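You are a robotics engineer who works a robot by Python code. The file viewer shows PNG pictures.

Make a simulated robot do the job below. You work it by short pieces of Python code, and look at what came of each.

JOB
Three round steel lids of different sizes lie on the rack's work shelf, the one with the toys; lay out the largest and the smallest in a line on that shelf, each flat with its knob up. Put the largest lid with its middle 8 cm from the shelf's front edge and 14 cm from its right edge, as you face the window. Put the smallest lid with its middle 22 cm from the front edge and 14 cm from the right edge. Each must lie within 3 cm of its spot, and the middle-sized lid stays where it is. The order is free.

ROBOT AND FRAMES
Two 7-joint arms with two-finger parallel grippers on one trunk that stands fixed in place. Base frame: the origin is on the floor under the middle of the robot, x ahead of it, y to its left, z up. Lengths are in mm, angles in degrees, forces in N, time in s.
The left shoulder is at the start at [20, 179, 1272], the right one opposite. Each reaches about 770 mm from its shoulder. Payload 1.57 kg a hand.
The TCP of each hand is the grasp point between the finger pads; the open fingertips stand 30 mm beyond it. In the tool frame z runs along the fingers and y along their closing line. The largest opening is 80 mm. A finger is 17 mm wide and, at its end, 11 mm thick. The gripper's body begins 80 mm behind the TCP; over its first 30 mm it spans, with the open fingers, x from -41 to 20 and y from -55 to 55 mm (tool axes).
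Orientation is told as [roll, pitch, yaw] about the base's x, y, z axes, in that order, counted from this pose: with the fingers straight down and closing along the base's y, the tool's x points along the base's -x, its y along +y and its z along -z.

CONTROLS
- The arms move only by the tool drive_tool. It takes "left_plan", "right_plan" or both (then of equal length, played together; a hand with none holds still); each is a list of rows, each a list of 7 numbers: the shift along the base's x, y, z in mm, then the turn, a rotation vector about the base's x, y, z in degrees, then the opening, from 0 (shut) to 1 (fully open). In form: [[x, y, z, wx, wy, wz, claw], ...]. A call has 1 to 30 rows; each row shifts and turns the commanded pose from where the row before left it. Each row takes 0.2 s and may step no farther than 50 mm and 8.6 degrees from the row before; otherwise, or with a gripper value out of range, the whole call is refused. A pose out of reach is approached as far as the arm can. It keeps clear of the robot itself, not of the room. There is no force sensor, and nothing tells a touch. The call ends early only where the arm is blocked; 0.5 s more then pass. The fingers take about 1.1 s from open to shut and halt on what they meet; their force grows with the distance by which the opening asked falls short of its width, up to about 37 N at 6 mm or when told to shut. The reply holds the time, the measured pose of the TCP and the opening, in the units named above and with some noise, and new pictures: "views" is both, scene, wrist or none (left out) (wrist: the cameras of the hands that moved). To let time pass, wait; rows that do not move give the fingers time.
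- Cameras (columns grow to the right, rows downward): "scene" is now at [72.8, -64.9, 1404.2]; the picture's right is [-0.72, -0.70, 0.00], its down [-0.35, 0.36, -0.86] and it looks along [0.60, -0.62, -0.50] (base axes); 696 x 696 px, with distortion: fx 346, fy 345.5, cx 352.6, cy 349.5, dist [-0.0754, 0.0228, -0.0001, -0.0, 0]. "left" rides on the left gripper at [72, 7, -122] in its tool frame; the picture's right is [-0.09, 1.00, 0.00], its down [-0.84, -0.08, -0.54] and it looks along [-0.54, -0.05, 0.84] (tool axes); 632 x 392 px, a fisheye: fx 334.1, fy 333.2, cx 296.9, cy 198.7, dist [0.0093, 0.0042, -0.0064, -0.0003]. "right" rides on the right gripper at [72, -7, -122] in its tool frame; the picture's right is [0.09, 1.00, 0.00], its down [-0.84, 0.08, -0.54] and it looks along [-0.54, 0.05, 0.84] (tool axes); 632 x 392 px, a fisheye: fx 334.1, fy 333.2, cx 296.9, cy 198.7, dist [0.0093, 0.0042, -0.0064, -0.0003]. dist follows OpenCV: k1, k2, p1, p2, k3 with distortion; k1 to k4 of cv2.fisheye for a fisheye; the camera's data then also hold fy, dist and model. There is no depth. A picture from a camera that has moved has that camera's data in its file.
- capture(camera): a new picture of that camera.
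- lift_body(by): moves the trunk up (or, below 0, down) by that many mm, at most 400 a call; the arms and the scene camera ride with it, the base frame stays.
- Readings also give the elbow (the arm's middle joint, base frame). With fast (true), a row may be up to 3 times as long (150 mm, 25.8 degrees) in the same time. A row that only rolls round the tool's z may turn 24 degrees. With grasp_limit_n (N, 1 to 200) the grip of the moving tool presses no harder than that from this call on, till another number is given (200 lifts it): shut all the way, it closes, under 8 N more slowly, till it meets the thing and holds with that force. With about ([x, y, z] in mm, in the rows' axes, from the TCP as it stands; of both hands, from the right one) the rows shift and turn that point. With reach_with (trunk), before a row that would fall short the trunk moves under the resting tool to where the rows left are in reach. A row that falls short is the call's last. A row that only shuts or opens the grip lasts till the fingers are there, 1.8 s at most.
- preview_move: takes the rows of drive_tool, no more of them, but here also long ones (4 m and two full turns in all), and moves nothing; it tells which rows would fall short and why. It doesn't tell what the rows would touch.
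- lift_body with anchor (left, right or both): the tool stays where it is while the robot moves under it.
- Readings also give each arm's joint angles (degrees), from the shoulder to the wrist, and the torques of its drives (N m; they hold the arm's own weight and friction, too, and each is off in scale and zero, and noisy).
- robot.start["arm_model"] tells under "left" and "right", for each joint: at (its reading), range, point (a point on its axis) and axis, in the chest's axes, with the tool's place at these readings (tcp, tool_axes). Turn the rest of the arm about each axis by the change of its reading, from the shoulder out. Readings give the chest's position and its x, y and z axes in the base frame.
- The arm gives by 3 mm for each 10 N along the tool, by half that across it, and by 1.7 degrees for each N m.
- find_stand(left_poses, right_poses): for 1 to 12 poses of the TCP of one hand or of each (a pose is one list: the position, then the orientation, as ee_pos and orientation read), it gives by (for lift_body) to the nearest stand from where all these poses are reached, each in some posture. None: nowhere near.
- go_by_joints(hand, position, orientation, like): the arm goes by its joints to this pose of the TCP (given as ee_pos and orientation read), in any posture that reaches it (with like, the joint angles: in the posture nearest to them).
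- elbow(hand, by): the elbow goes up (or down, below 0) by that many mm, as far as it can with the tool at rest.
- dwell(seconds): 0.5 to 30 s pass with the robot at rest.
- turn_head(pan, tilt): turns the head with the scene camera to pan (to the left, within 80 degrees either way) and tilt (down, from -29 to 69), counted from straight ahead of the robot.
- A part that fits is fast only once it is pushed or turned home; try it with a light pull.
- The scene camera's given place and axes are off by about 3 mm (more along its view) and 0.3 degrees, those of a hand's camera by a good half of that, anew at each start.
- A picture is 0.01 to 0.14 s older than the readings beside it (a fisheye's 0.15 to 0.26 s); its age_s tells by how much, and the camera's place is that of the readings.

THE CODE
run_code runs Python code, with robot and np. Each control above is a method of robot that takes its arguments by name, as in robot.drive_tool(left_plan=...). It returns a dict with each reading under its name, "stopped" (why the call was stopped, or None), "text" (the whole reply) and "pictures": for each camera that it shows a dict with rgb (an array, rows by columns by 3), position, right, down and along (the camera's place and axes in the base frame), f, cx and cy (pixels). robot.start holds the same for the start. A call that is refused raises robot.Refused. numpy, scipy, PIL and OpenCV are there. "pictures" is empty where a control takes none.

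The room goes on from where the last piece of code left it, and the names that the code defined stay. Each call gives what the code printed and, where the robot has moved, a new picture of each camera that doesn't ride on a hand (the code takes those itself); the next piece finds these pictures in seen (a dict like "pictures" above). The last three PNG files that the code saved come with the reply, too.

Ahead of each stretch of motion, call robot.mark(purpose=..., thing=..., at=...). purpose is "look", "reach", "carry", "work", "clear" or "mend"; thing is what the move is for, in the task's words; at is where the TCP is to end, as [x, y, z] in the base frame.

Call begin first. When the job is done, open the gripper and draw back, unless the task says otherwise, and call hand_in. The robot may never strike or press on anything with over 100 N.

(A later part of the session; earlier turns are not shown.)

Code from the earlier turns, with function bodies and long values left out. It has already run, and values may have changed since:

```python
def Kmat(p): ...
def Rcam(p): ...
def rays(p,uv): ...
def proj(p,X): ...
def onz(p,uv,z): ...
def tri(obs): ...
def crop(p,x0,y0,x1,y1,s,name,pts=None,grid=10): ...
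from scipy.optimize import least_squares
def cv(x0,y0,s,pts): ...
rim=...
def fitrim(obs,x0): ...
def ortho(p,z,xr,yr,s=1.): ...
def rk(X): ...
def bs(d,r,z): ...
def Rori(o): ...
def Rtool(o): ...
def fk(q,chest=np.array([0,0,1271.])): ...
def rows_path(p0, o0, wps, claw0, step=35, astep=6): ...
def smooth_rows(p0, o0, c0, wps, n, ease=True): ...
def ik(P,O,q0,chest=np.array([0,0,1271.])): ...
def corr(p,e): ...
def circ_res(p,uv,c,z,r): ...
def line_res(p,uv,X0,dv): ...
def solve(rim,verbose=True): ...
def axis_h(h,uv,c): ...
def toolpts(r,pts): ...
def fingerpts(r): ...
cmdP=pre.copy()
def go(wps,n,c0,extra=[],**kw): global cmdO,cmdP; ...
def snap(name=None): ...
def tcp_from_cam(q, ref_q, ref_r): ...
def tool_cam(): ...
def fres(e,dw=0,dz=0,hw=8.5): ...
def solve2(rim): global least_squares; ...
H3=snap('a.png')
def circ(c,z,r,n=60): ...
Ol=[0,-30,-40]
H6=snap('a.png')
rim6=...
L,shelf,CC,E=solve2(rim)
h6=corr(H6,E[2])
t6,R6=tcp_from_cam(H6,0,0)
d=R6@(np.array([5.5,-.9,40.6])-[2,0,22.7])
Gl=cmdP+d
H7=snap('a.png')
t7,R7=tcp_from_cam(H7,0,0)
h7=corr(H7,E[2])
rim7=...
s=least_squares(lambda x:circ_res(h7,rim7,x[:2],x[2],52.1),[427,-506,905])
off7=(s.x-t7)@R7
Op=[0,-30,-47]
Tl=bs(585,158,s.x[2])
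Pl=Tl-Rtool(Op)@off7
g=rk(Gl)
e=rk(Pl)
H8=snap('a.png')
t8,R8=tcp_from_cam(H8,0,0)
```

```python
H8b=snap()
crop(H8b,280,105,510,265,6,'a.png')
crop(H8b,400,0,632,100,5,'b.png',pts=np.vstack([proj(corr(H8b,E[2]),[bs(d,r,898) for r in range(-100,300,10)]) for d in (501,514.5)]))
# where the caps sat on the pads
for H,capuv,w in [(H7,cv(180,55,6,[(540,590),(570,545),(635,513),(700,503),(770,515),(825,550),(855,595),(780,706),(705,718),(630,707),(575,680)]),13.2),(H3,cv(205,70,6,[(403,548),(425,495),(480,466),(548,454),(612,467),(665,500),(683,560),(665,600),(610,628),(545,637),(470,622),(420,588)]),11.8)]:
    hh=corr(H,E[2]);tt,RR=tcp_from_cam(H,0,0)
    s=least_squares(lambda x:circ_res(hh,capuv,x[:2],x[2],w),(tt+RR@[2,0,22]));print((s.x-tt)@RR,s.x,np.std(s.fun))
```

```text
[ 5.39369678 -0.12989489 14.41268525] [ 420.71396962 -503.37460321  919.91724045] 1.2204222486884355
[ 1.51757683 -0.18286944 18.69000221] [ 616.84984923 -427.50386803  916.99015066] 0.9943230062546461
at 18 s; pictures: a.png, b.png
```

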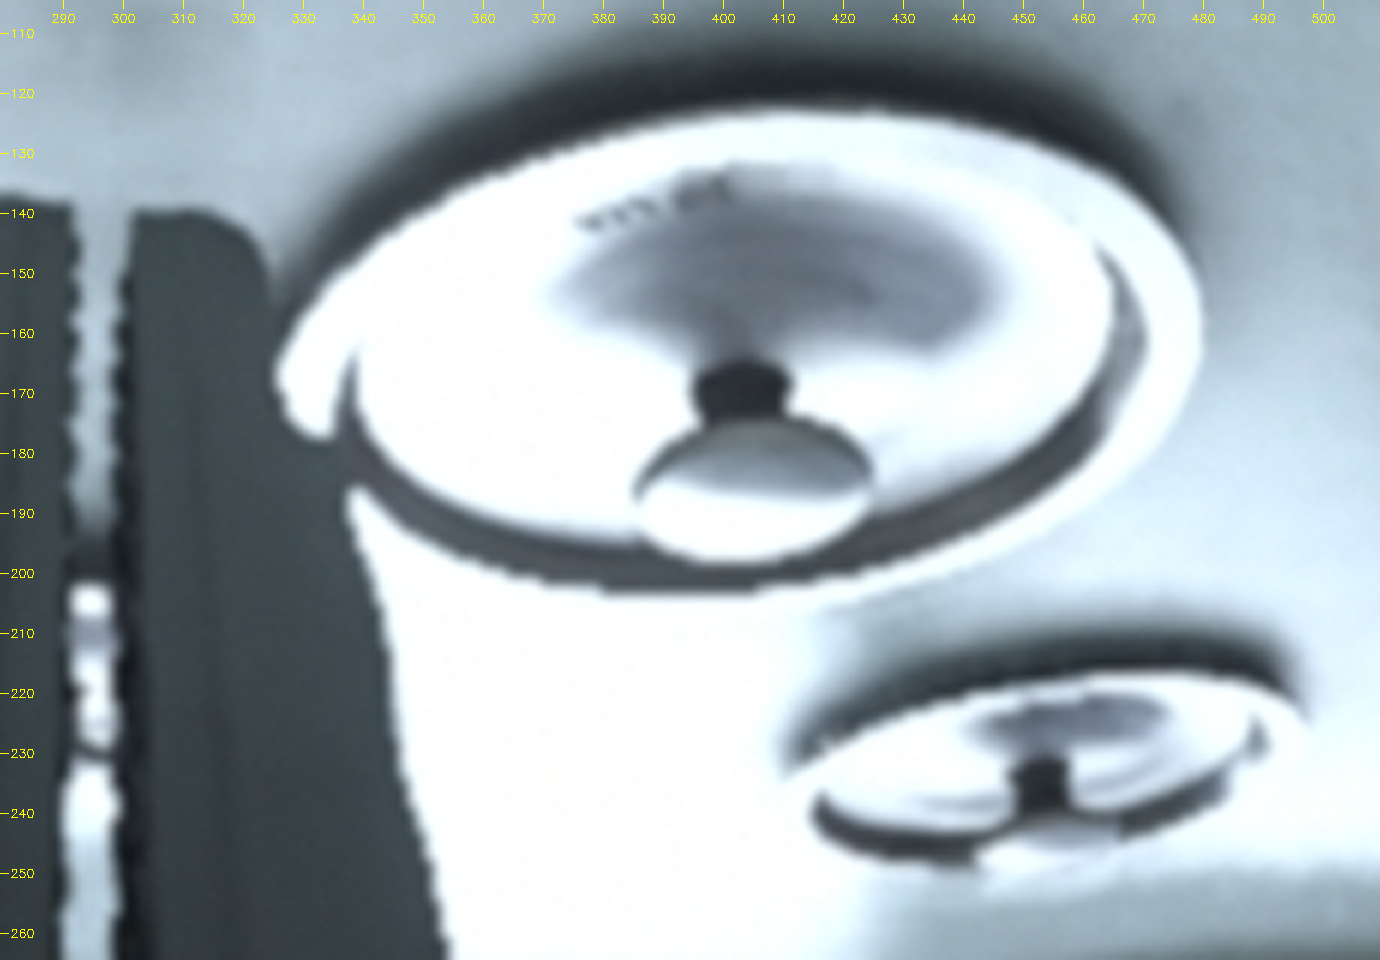

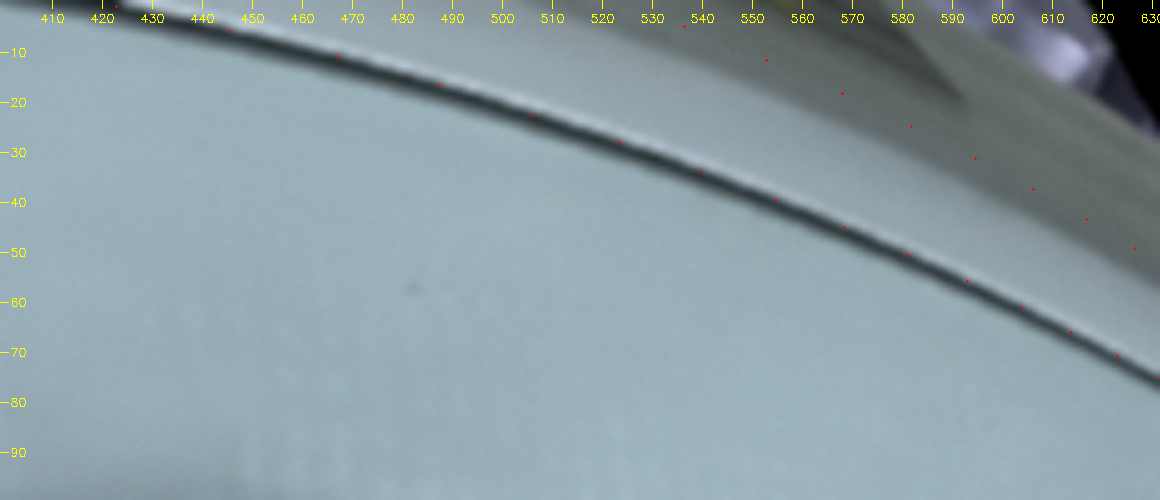

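```python
h8=corr(H8b,E[2])
rim8=cv(280,105,6,[(275,375),(305,315),(380,245),(500,178),(650,130),(830,109),(990,124),(1110,172),(1185,250),(1204,330),(1175,415),(1100,495),(990,560),(890,597),(820,610)])
s=least_squares(lambda x:circ_res(h8,rim8,x[:2],x[2],52.1),[380,-506,905]);c8=s.x;print('rim',c8,rk(c8),np.std(s.fun))
cap8=cv(280,105,6,[(633,495),(655,455),(715,422),(785,412),(845,430),(874,470),(860,515),(805,550),(735,563),(670,550),(640,525)])
s=least_squares(lambda x:circ_res(h8,cap8,c8[:2],x[0],x[1]),[914,13]);print('cap',s.x,s.fun.round(1))
st8=cv(280,105,6,[(692,392),(707,370),(745,359),(783,368),(794,387)])
s=least_squares(lambda x:circ_res(h8,st8,c8[:2],x[0],x[1]),[902,5]);print('stem',s.x)
print('mid',rk(onz(h8,cv(280,105,6,[(1040,775)]),902.5)))
```

```text
rim [ 387.77860599 -506.10828691  905.41931136] [632.07348358  83.6717198  905.41931136] 0.4023827010890405
cap [914.76206608  14.28291623] [ 1.5 -0.1 -1.4 -1.7 -0.4  1.7 -0.  -1.3 -1.6 -0.8  0.7]
stem [901.75388415   5.81516629]
mid [[739.47243792  -8.02430065 902.5       ]]
at 18 s; pictures: none, as the robot has not moved
```

```python
Ol=[0,-30,-44];ztl=Rtool(Ol)[:,2]
Kl=np.r_[c8[:2],914.8];Gl=Kl-Rtool(Ol)@[0,0,22]
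a=rk(cmdP);b=rk(Gl)
robot.mark(purpose='mend',thing='largest lid',at=[float(v) for v in Gl])
r9=go([(bs((a[0]+b[0])/2-5,(a[1]+b[1])/2,968),[0,-30,-45.5],.5),(Gl+[0,0,9]-9*ztl,Ol,.56)],7,.15)
H9=snap('a.png');t9,R9=tcp_from_cam(H9,0,0);print(t9)
crop(H9,185,35,415,195,6,'b.png',pts=proj(corr(H9,E[2]),circ(c8[:2],c8[2],52.1)))
```

```text
None cmd [ 376.6 -495.3  950.6] [0, -30, -44] {'right_ee_pos': [377.0, -494.8, 949.4], 'right_orientation': [0.0, -30.0, -43.9], 'right_grip_width': 44.1, 'right_joint angles': [84.2, -6.6, 112.0, 101.7, 130.9, 54.6, 111.2], 'right_joint torques': [11.59, 0.69, -6.02, 0.69, 0.37, -0.12, -0.03], 'right_elbow': [311.7, -170.2, 1231.5], "right joints allow a turn about the tool's z of": [110.0, -330.0], 'chest position': [-0.0, 0.3, 1271.3]}
[ 378.47832185 -494.16326915  950.37034634]
at 20 s; pictures: scene, a.png, b.png
```

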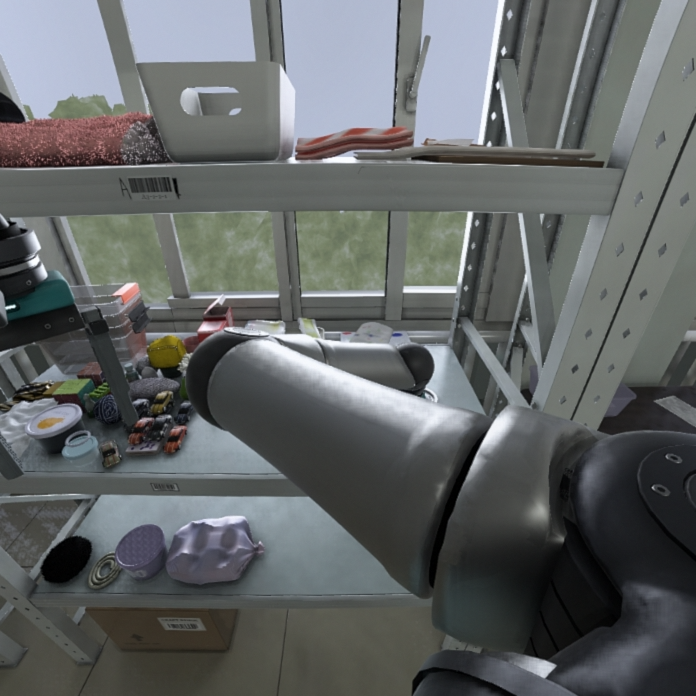

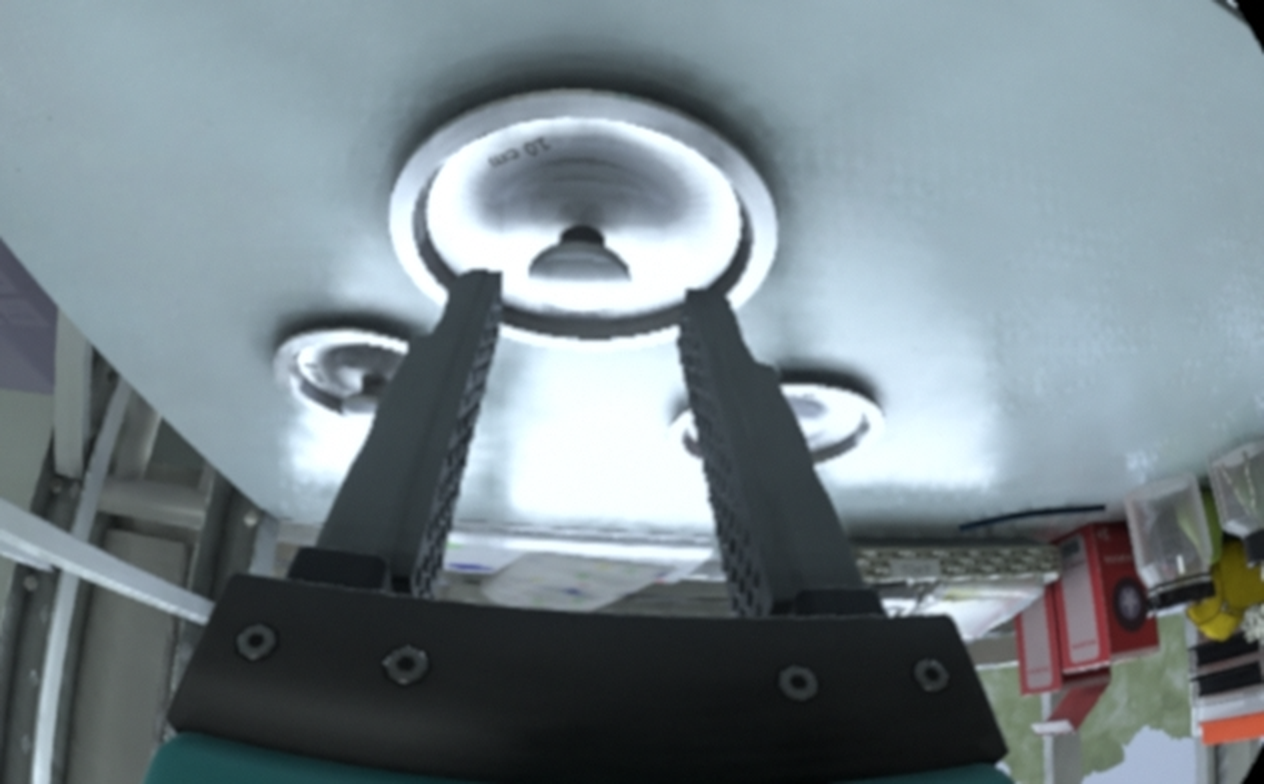

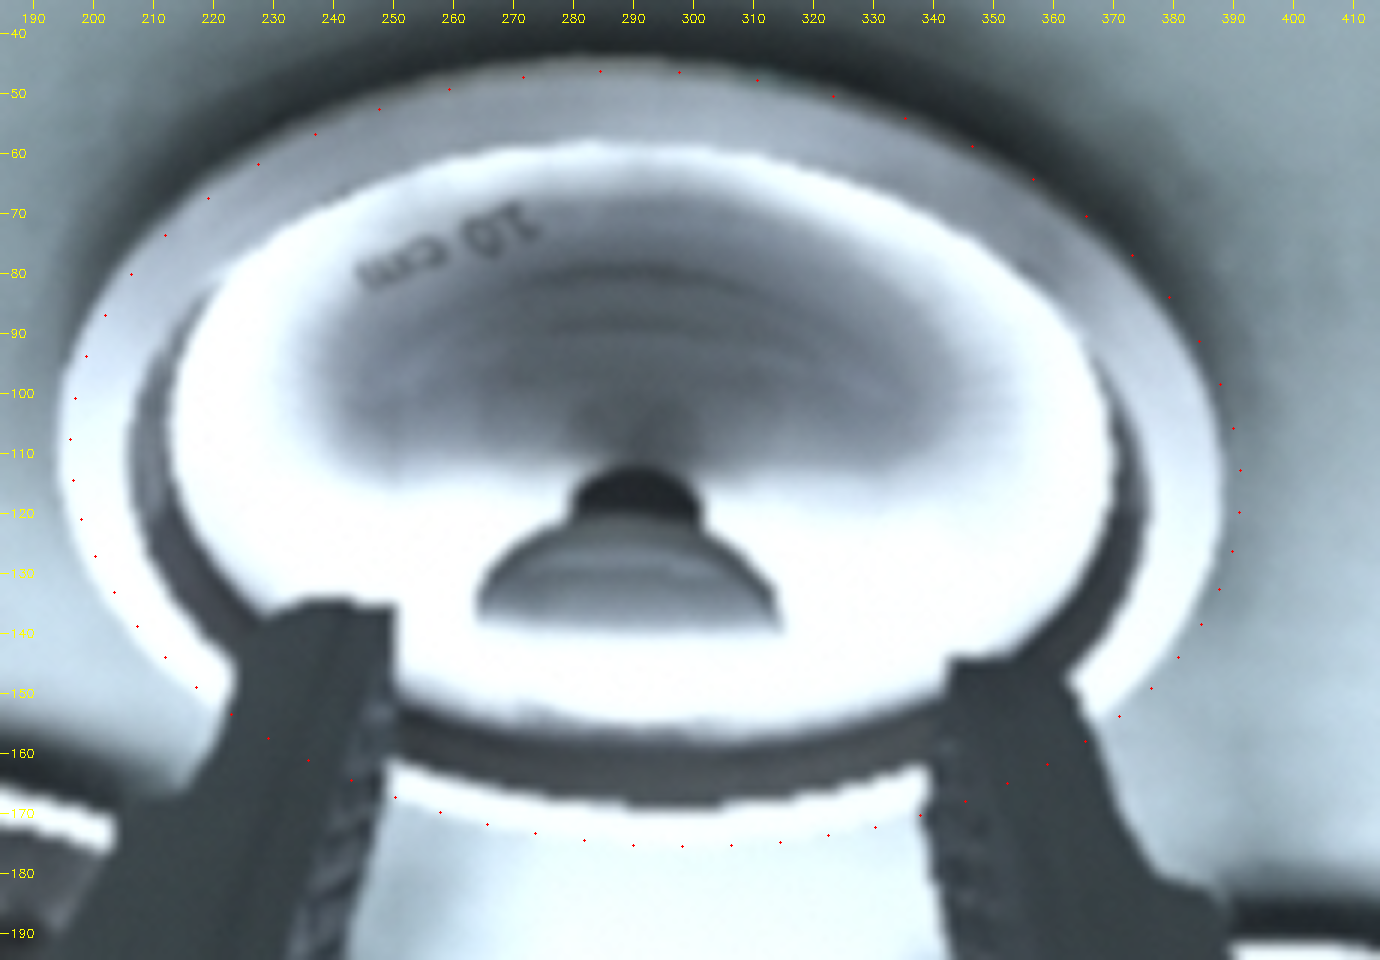

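```python
h9=corr(H9,E[2])
rim9=cv(185,35,6,[(57,450),(75,340),(150,225),(280,135),(450,75),(620,56),(790,72),(950,128),(1090,225),(1185,345),(1225,480),(1205,590),(1140,675),(1100,712),(900,820),(700,847),(560,840),(420,807),(190,690),(95,580)])
s=least_squares(lambda x:circ_res(h9,rim9,x[:2],x[2],52.1),c8);c9=s.x;print('rim',c9,np.std(s.fun))
kt=(c9+[0,0,9.2]-t9)@R9;print('knob in tool',kt)
d=R9@(kt-[-.5,0,22]);print(d)
err=t9-cmdP;print('err',err)
Gl=cmdP+d+.5*err
robot.mark(purpose='mend',thing='largest lid',at=[float(v) for v in Gl])
r10=go([(Gl,Ol,.5)],3,.56)
H10=snap();t10,R10=tcp_from_cam(H10,0,0);print(t10,'knob in tool',(c9+[0,0,9.2]-t10)@R10)
crop(H10,180,55,415,215,6,'b.png',pts=proj(corr(H10,E[2]),circ(c9[:2],c9[2],52.1)))
```

```text
rim [ 386.17755502 -506.60974056  905.43715628] 0.6533704730008649
knob in tool [ 5.59110277 -3.66391123 38.03115878]
[ -0.55279602  -4.52930882 -16.93232437]
err [ 1.84948277  1.17781302 -0.27644117]
None cmd [ 377.  -499.3  933.6] [0, -30, -44] {'right_ee_pos': [377.8, -500.1, 932.7], 'right_orientation': [0.2, -30.1, -43.9], 'right_grip_width': 40.0, 'right_joint angles': [82.1, -5.4, 113.0, 99.2, 132.7, 53.5, 111.0], 'right_joint torques': [10.55, 1.01, -5.22, 0.6, 0.2, -0.21, 0.0], 'right_elbow': [307.8, -179.9, 1221.2], "right joints allow a turn about the tool's z of": [110.0, -330.0], 'chest position': [-0.2, 0.6, 1271.4]}
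[ 378.66426721 -496.97484714  933.19965239] knob in tool [-1.17354794 -1.77992571 22.12016222]
at 21 s; pictures: scene, b.png
```

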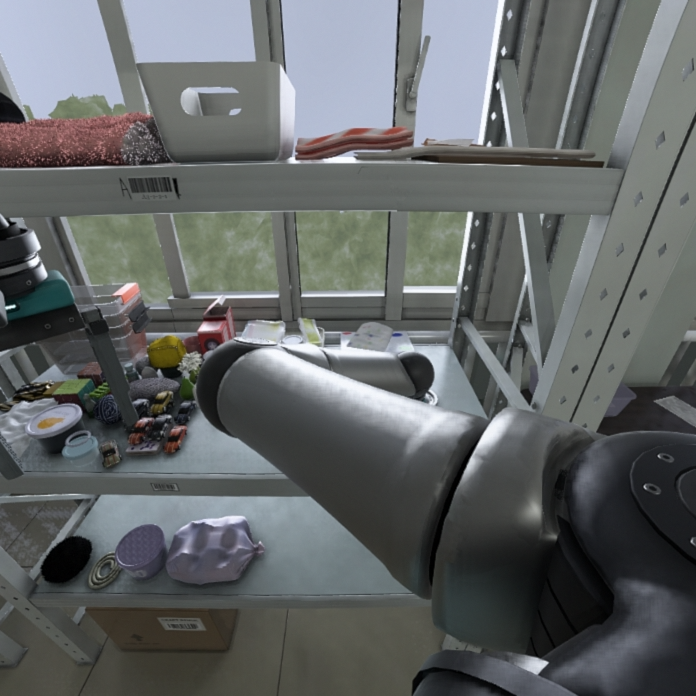

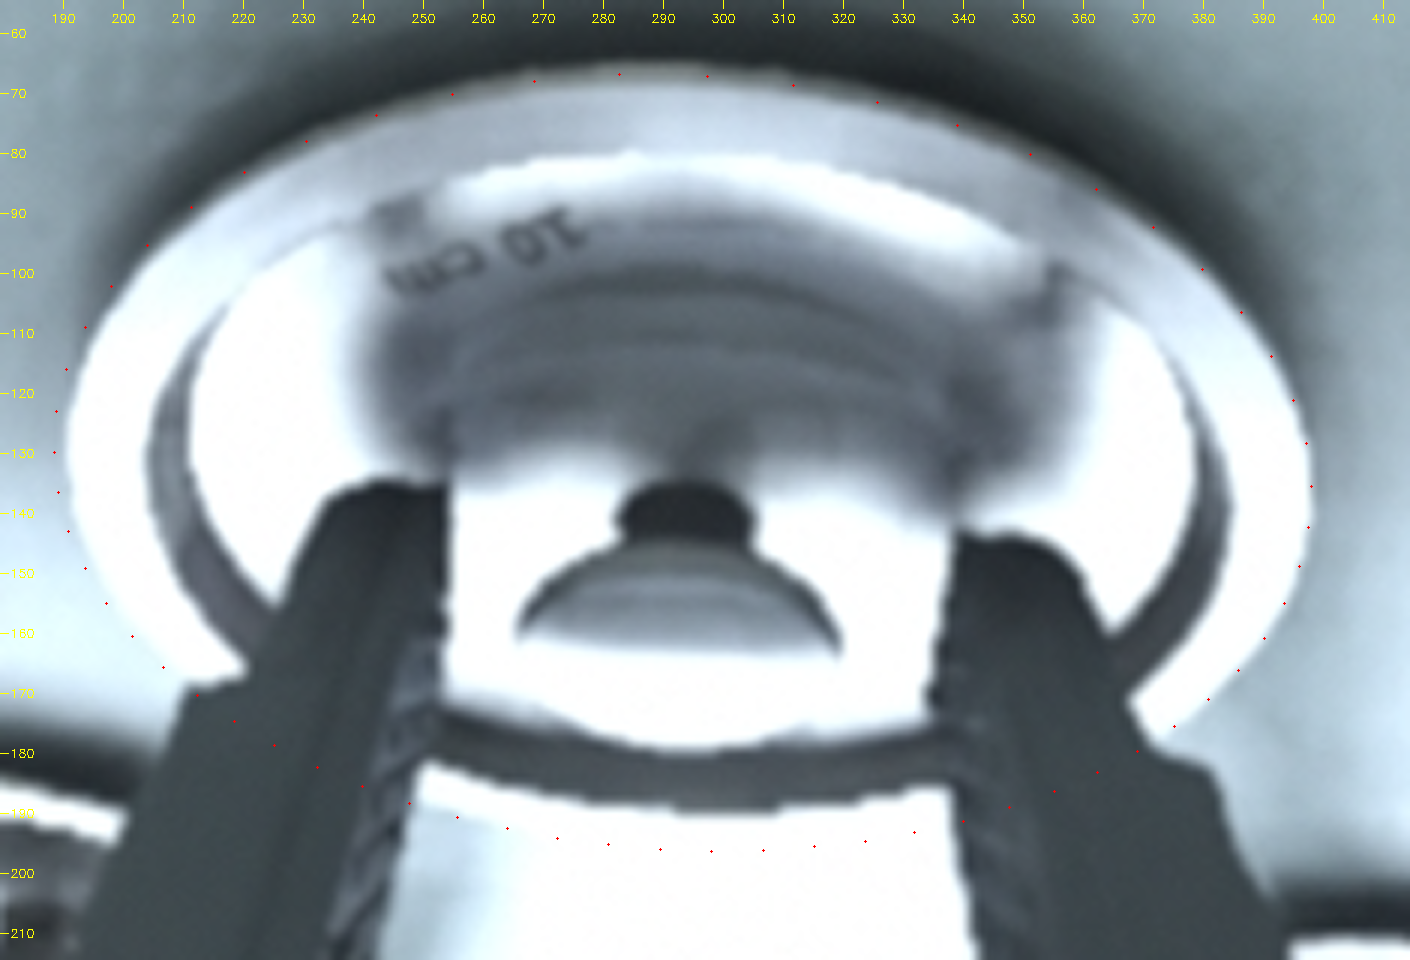

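```python
r11=robot.drive_tool(right_plan=[[0,0,0,0,0,0,0]],grasp_limit_n=35)
print(r11['right_grip_width'])
H11=snap();t11,R11=tcp_from_cam(H11,0,0)
crop(H11,180,55,415,215,5,'a.png')
assert 22<r11['right_grip_width']<29
off11=(c9-t11)@R11;off11[1]=0;print(off11)
Op=[0,-30,-47]
Pl=bs(585,158,c9[2])-Rtool(Op)@off11-[1.5,.5,0];Pl[2]=Gl[2]
g=rk(Gl);e=rk(Pl)
robot.mark(purpose='carry',thing='largest lid',at=[float(v) for v in Pl])
r12=go([(bs(g[0]-4,g[1]+5,g[2]+12),[0,-30,-44.2],0),(bs((g[0]+e[0])/2,(g[1]+e[1])/2,g[2]+18),[0,-30,-45.5],0),(Pl+[0,0,10],Op,0)],9,0)
H12=snap('b.png');t12,R12=tcp_from_cam(H12,0,0);print(t12,'lid',rk(t12+R12@off11))
crop(H12,180,55,415,215,5,'c.png')
```

```text
25.2
[ 3.51165202  0.         30.181464  ]
None cmd [ 292.2 -517.1  943.6] [0, -30, -47] {'right_ee_pos': [293.2, -518.0, 943.0], 'right_orientation': [0.3, -30.2, -46.9], 'right_grip_width': 25.2, 'right_joint angles': [79.6, -1.1, 112.6, 111.6, 139.8, 65.1, 100.1], 'right_joint torques': [9.64, 0.64, -5.74, 1.53, 0.44, -0.13, 0.03], 'right_elbow': [304.2, -203.1, 1211.2], "right joints allow a turn about the tool's z of": [150.0, -320.0], 'chest position': [0.3, 0.0, 1272.6]}
[ 292.98158641 -516.53219668  942.69862894] lid [584.55429326 158.27627215 914.84556847]
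at 24 s; pictures: scene, a.png, b.png, c.png
```

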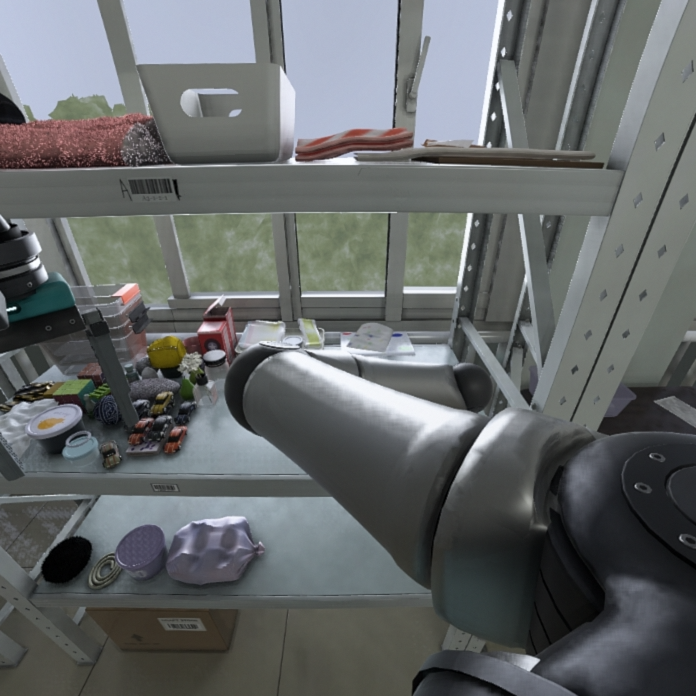

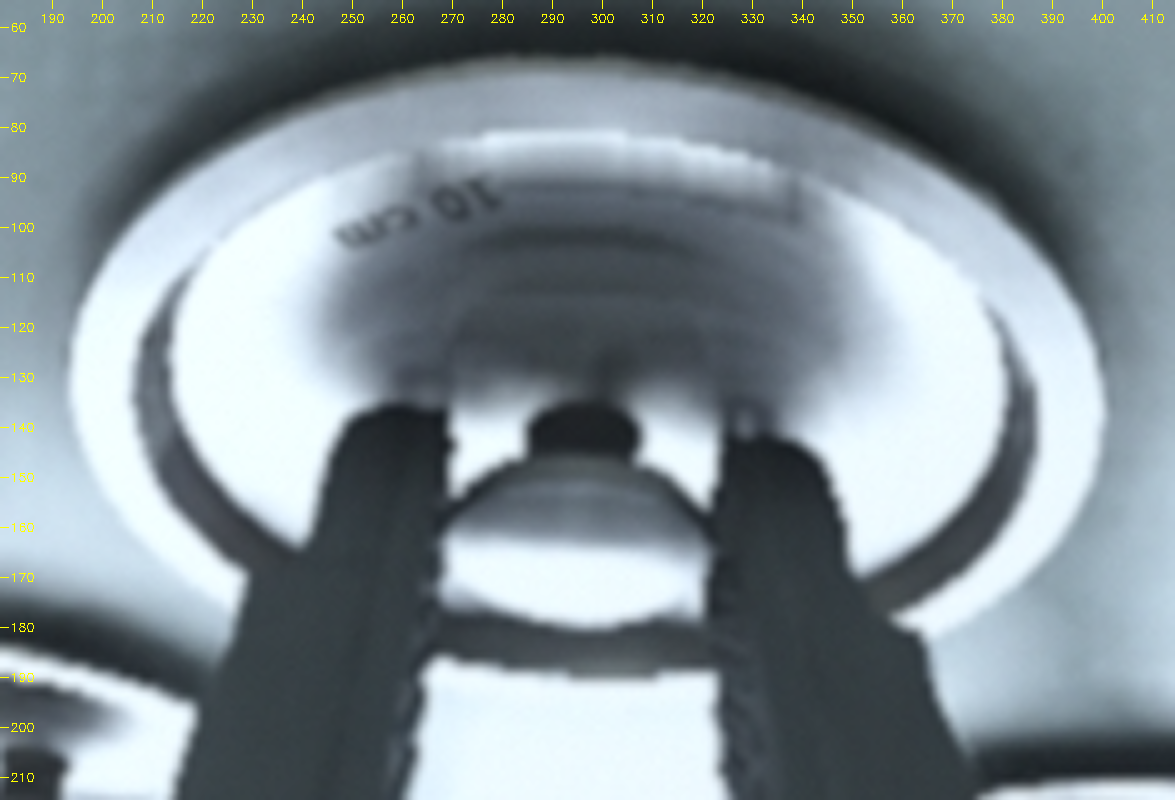

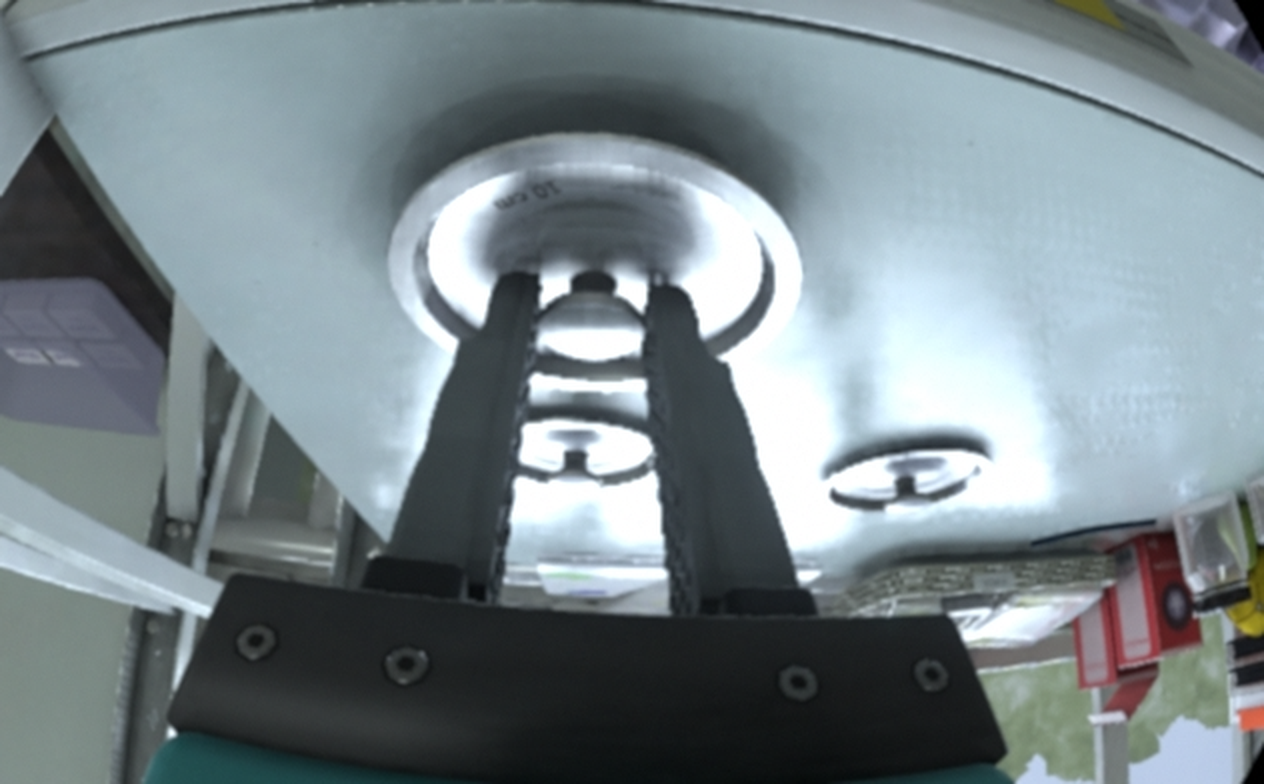

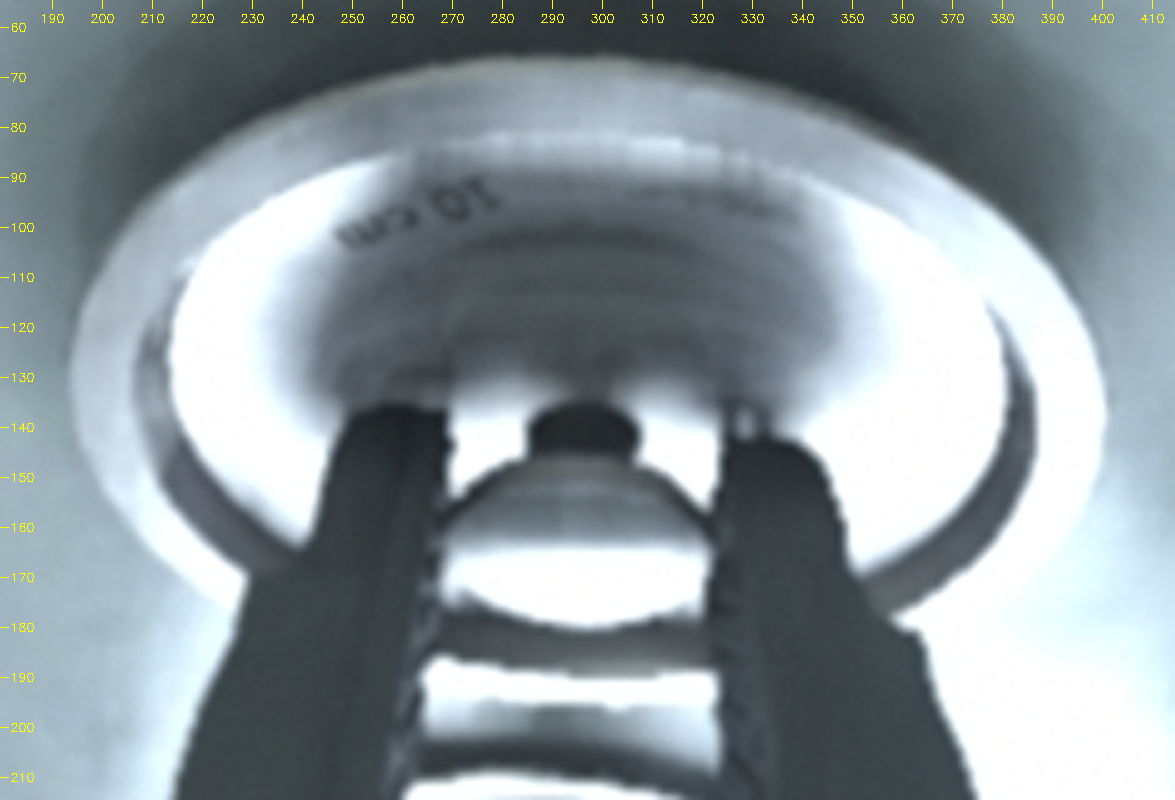

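```python
r13=go([(Pl+[0,0,.2],Op,0)],2,0,extra=[[0,0,0,0,0,0,0]])
e=rk(Pl);End=bs(470,145,1060)
robot.mark(purpose='clear',thing='largest lid',at=[float(v) for v in End])
r13=robot.drive_tool(right_plan=[[0,0,0,0,0,0,.55]]);print(r13['right_grip_width'])
r14=go([(bs(e[0]-10,e[1],e[2]+28),[0,-30,-47],.56),(End,[0,-22,-45],1)],8,.55)
H14=snap('a.png')
h14=corr(H14,E[2])
pts=np.vstack([proj(h14,circ(bs(585,158,0)[:2],905,52.1)),proj(h14,circ(bs(725,158,0)[:2],905,42)),proj(h14,circ(L['mid'][:2],904.5,47))])
crop(H14,180,30,480,260,4,'b.png',pts=pts,grid=20)
```

```text
None cmd [ 292.2 -517.1  933.8] [0, -30, -47] {'right_ee_pos': [292.2, -516.5, 933.8], 'right_orientation': [0.1, -30.2, -46.7], 'right_grip_width': 25.2, 'right_joint angles': [78.5, -1.0, 113.5, 110.6, 141.2, 64.2, 100.0], 'right_joint torques': [9.24, 1.1, -5.21, 0.95, 0.14, -0.05, 0.05], 'right_elbow': [303.7, -198.3, 1203.0], "right joints allow a turn about the tool's z of": [150.0, -320.0], 'chest position': [0.3, 0.3, 1272.6]}
43.9
None cmd [ 229.8 -434.9 1060. ] [0, -22, -45] {'right_ee_pos': [231.0, -433.7, 1059.6], 'right_orientation': [-0.1, -22.1, -44.6], 'right_grip_width': 79.5, 'right_joint angles': [94.9, -11.4, 98.1, 138.2, 114.3, 79.2, 94.3], 'right_joint torques': [9.46, -0.62, -5.33, 0.03, 0.23, -0.02, -0.02], 'right_elbow': [309.4, -149.2, 1294.9], "right joints allow a turn about the tool's z of": [160.0, -280.0], 'chest position': [0.2, 0.1, 1272.6]}
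at 27 s; pictures: scene, a.png, b.png
```

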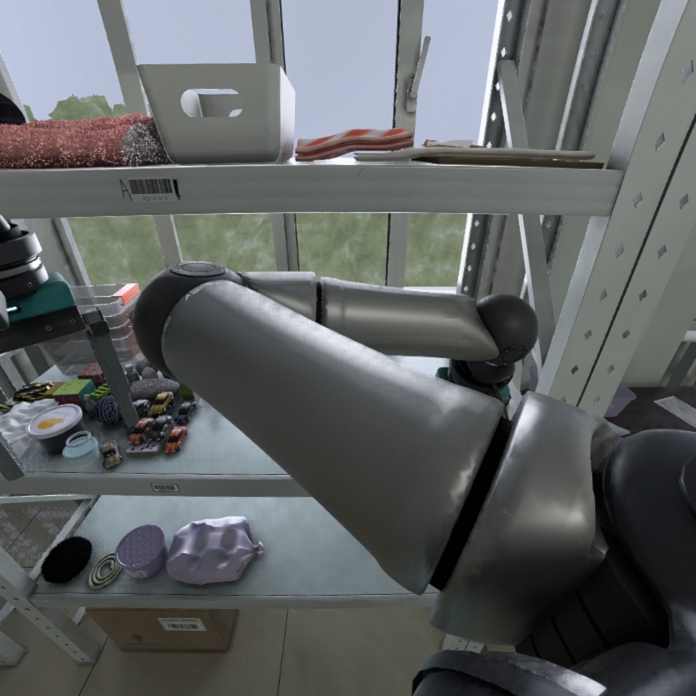

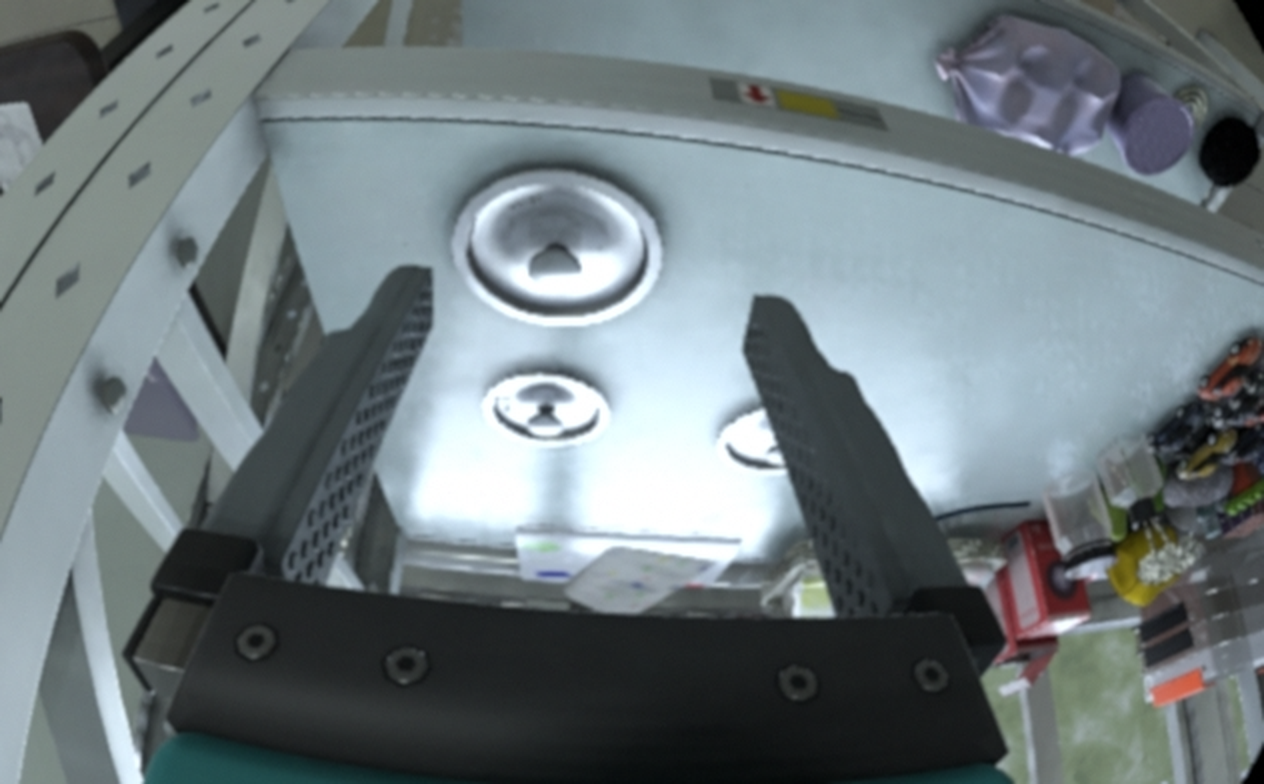

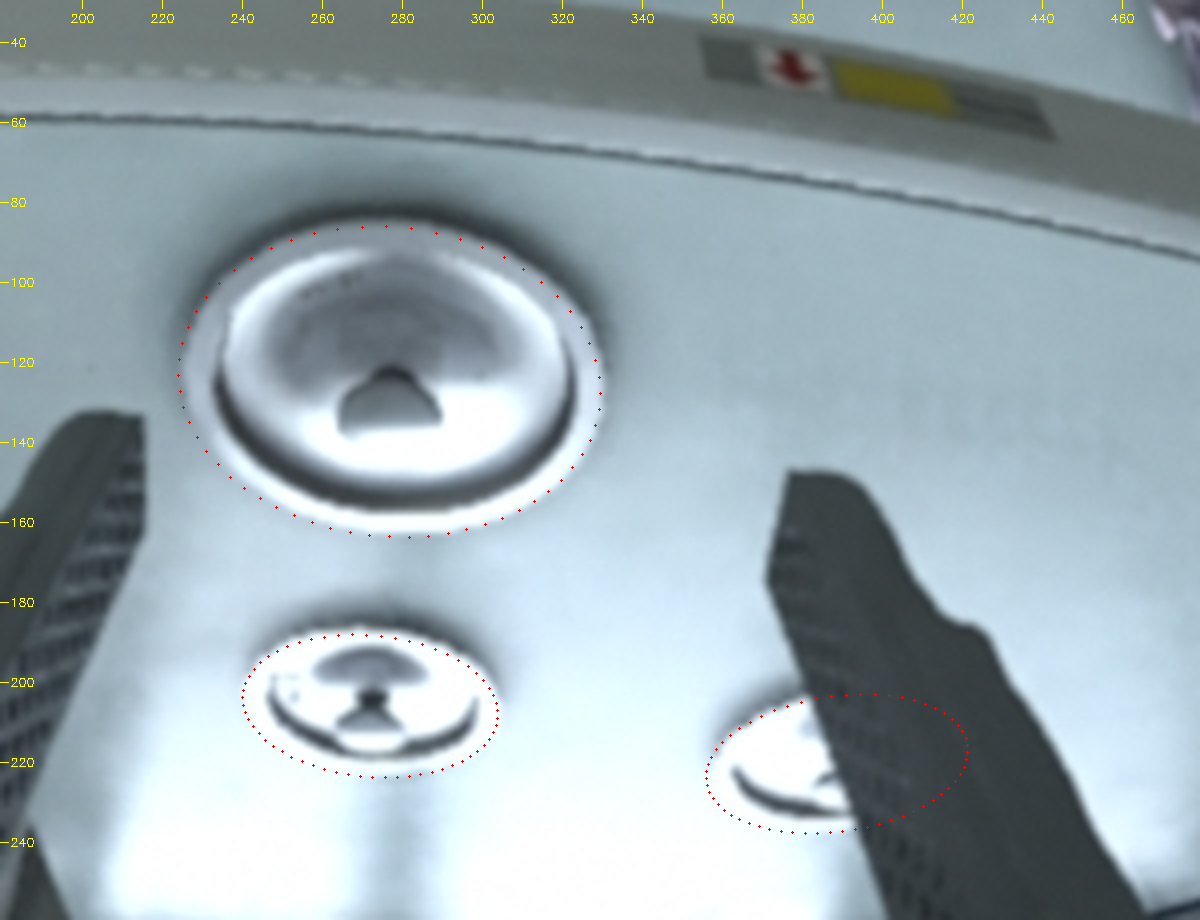

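Request:
hand_in()

```text
Handed in.
```

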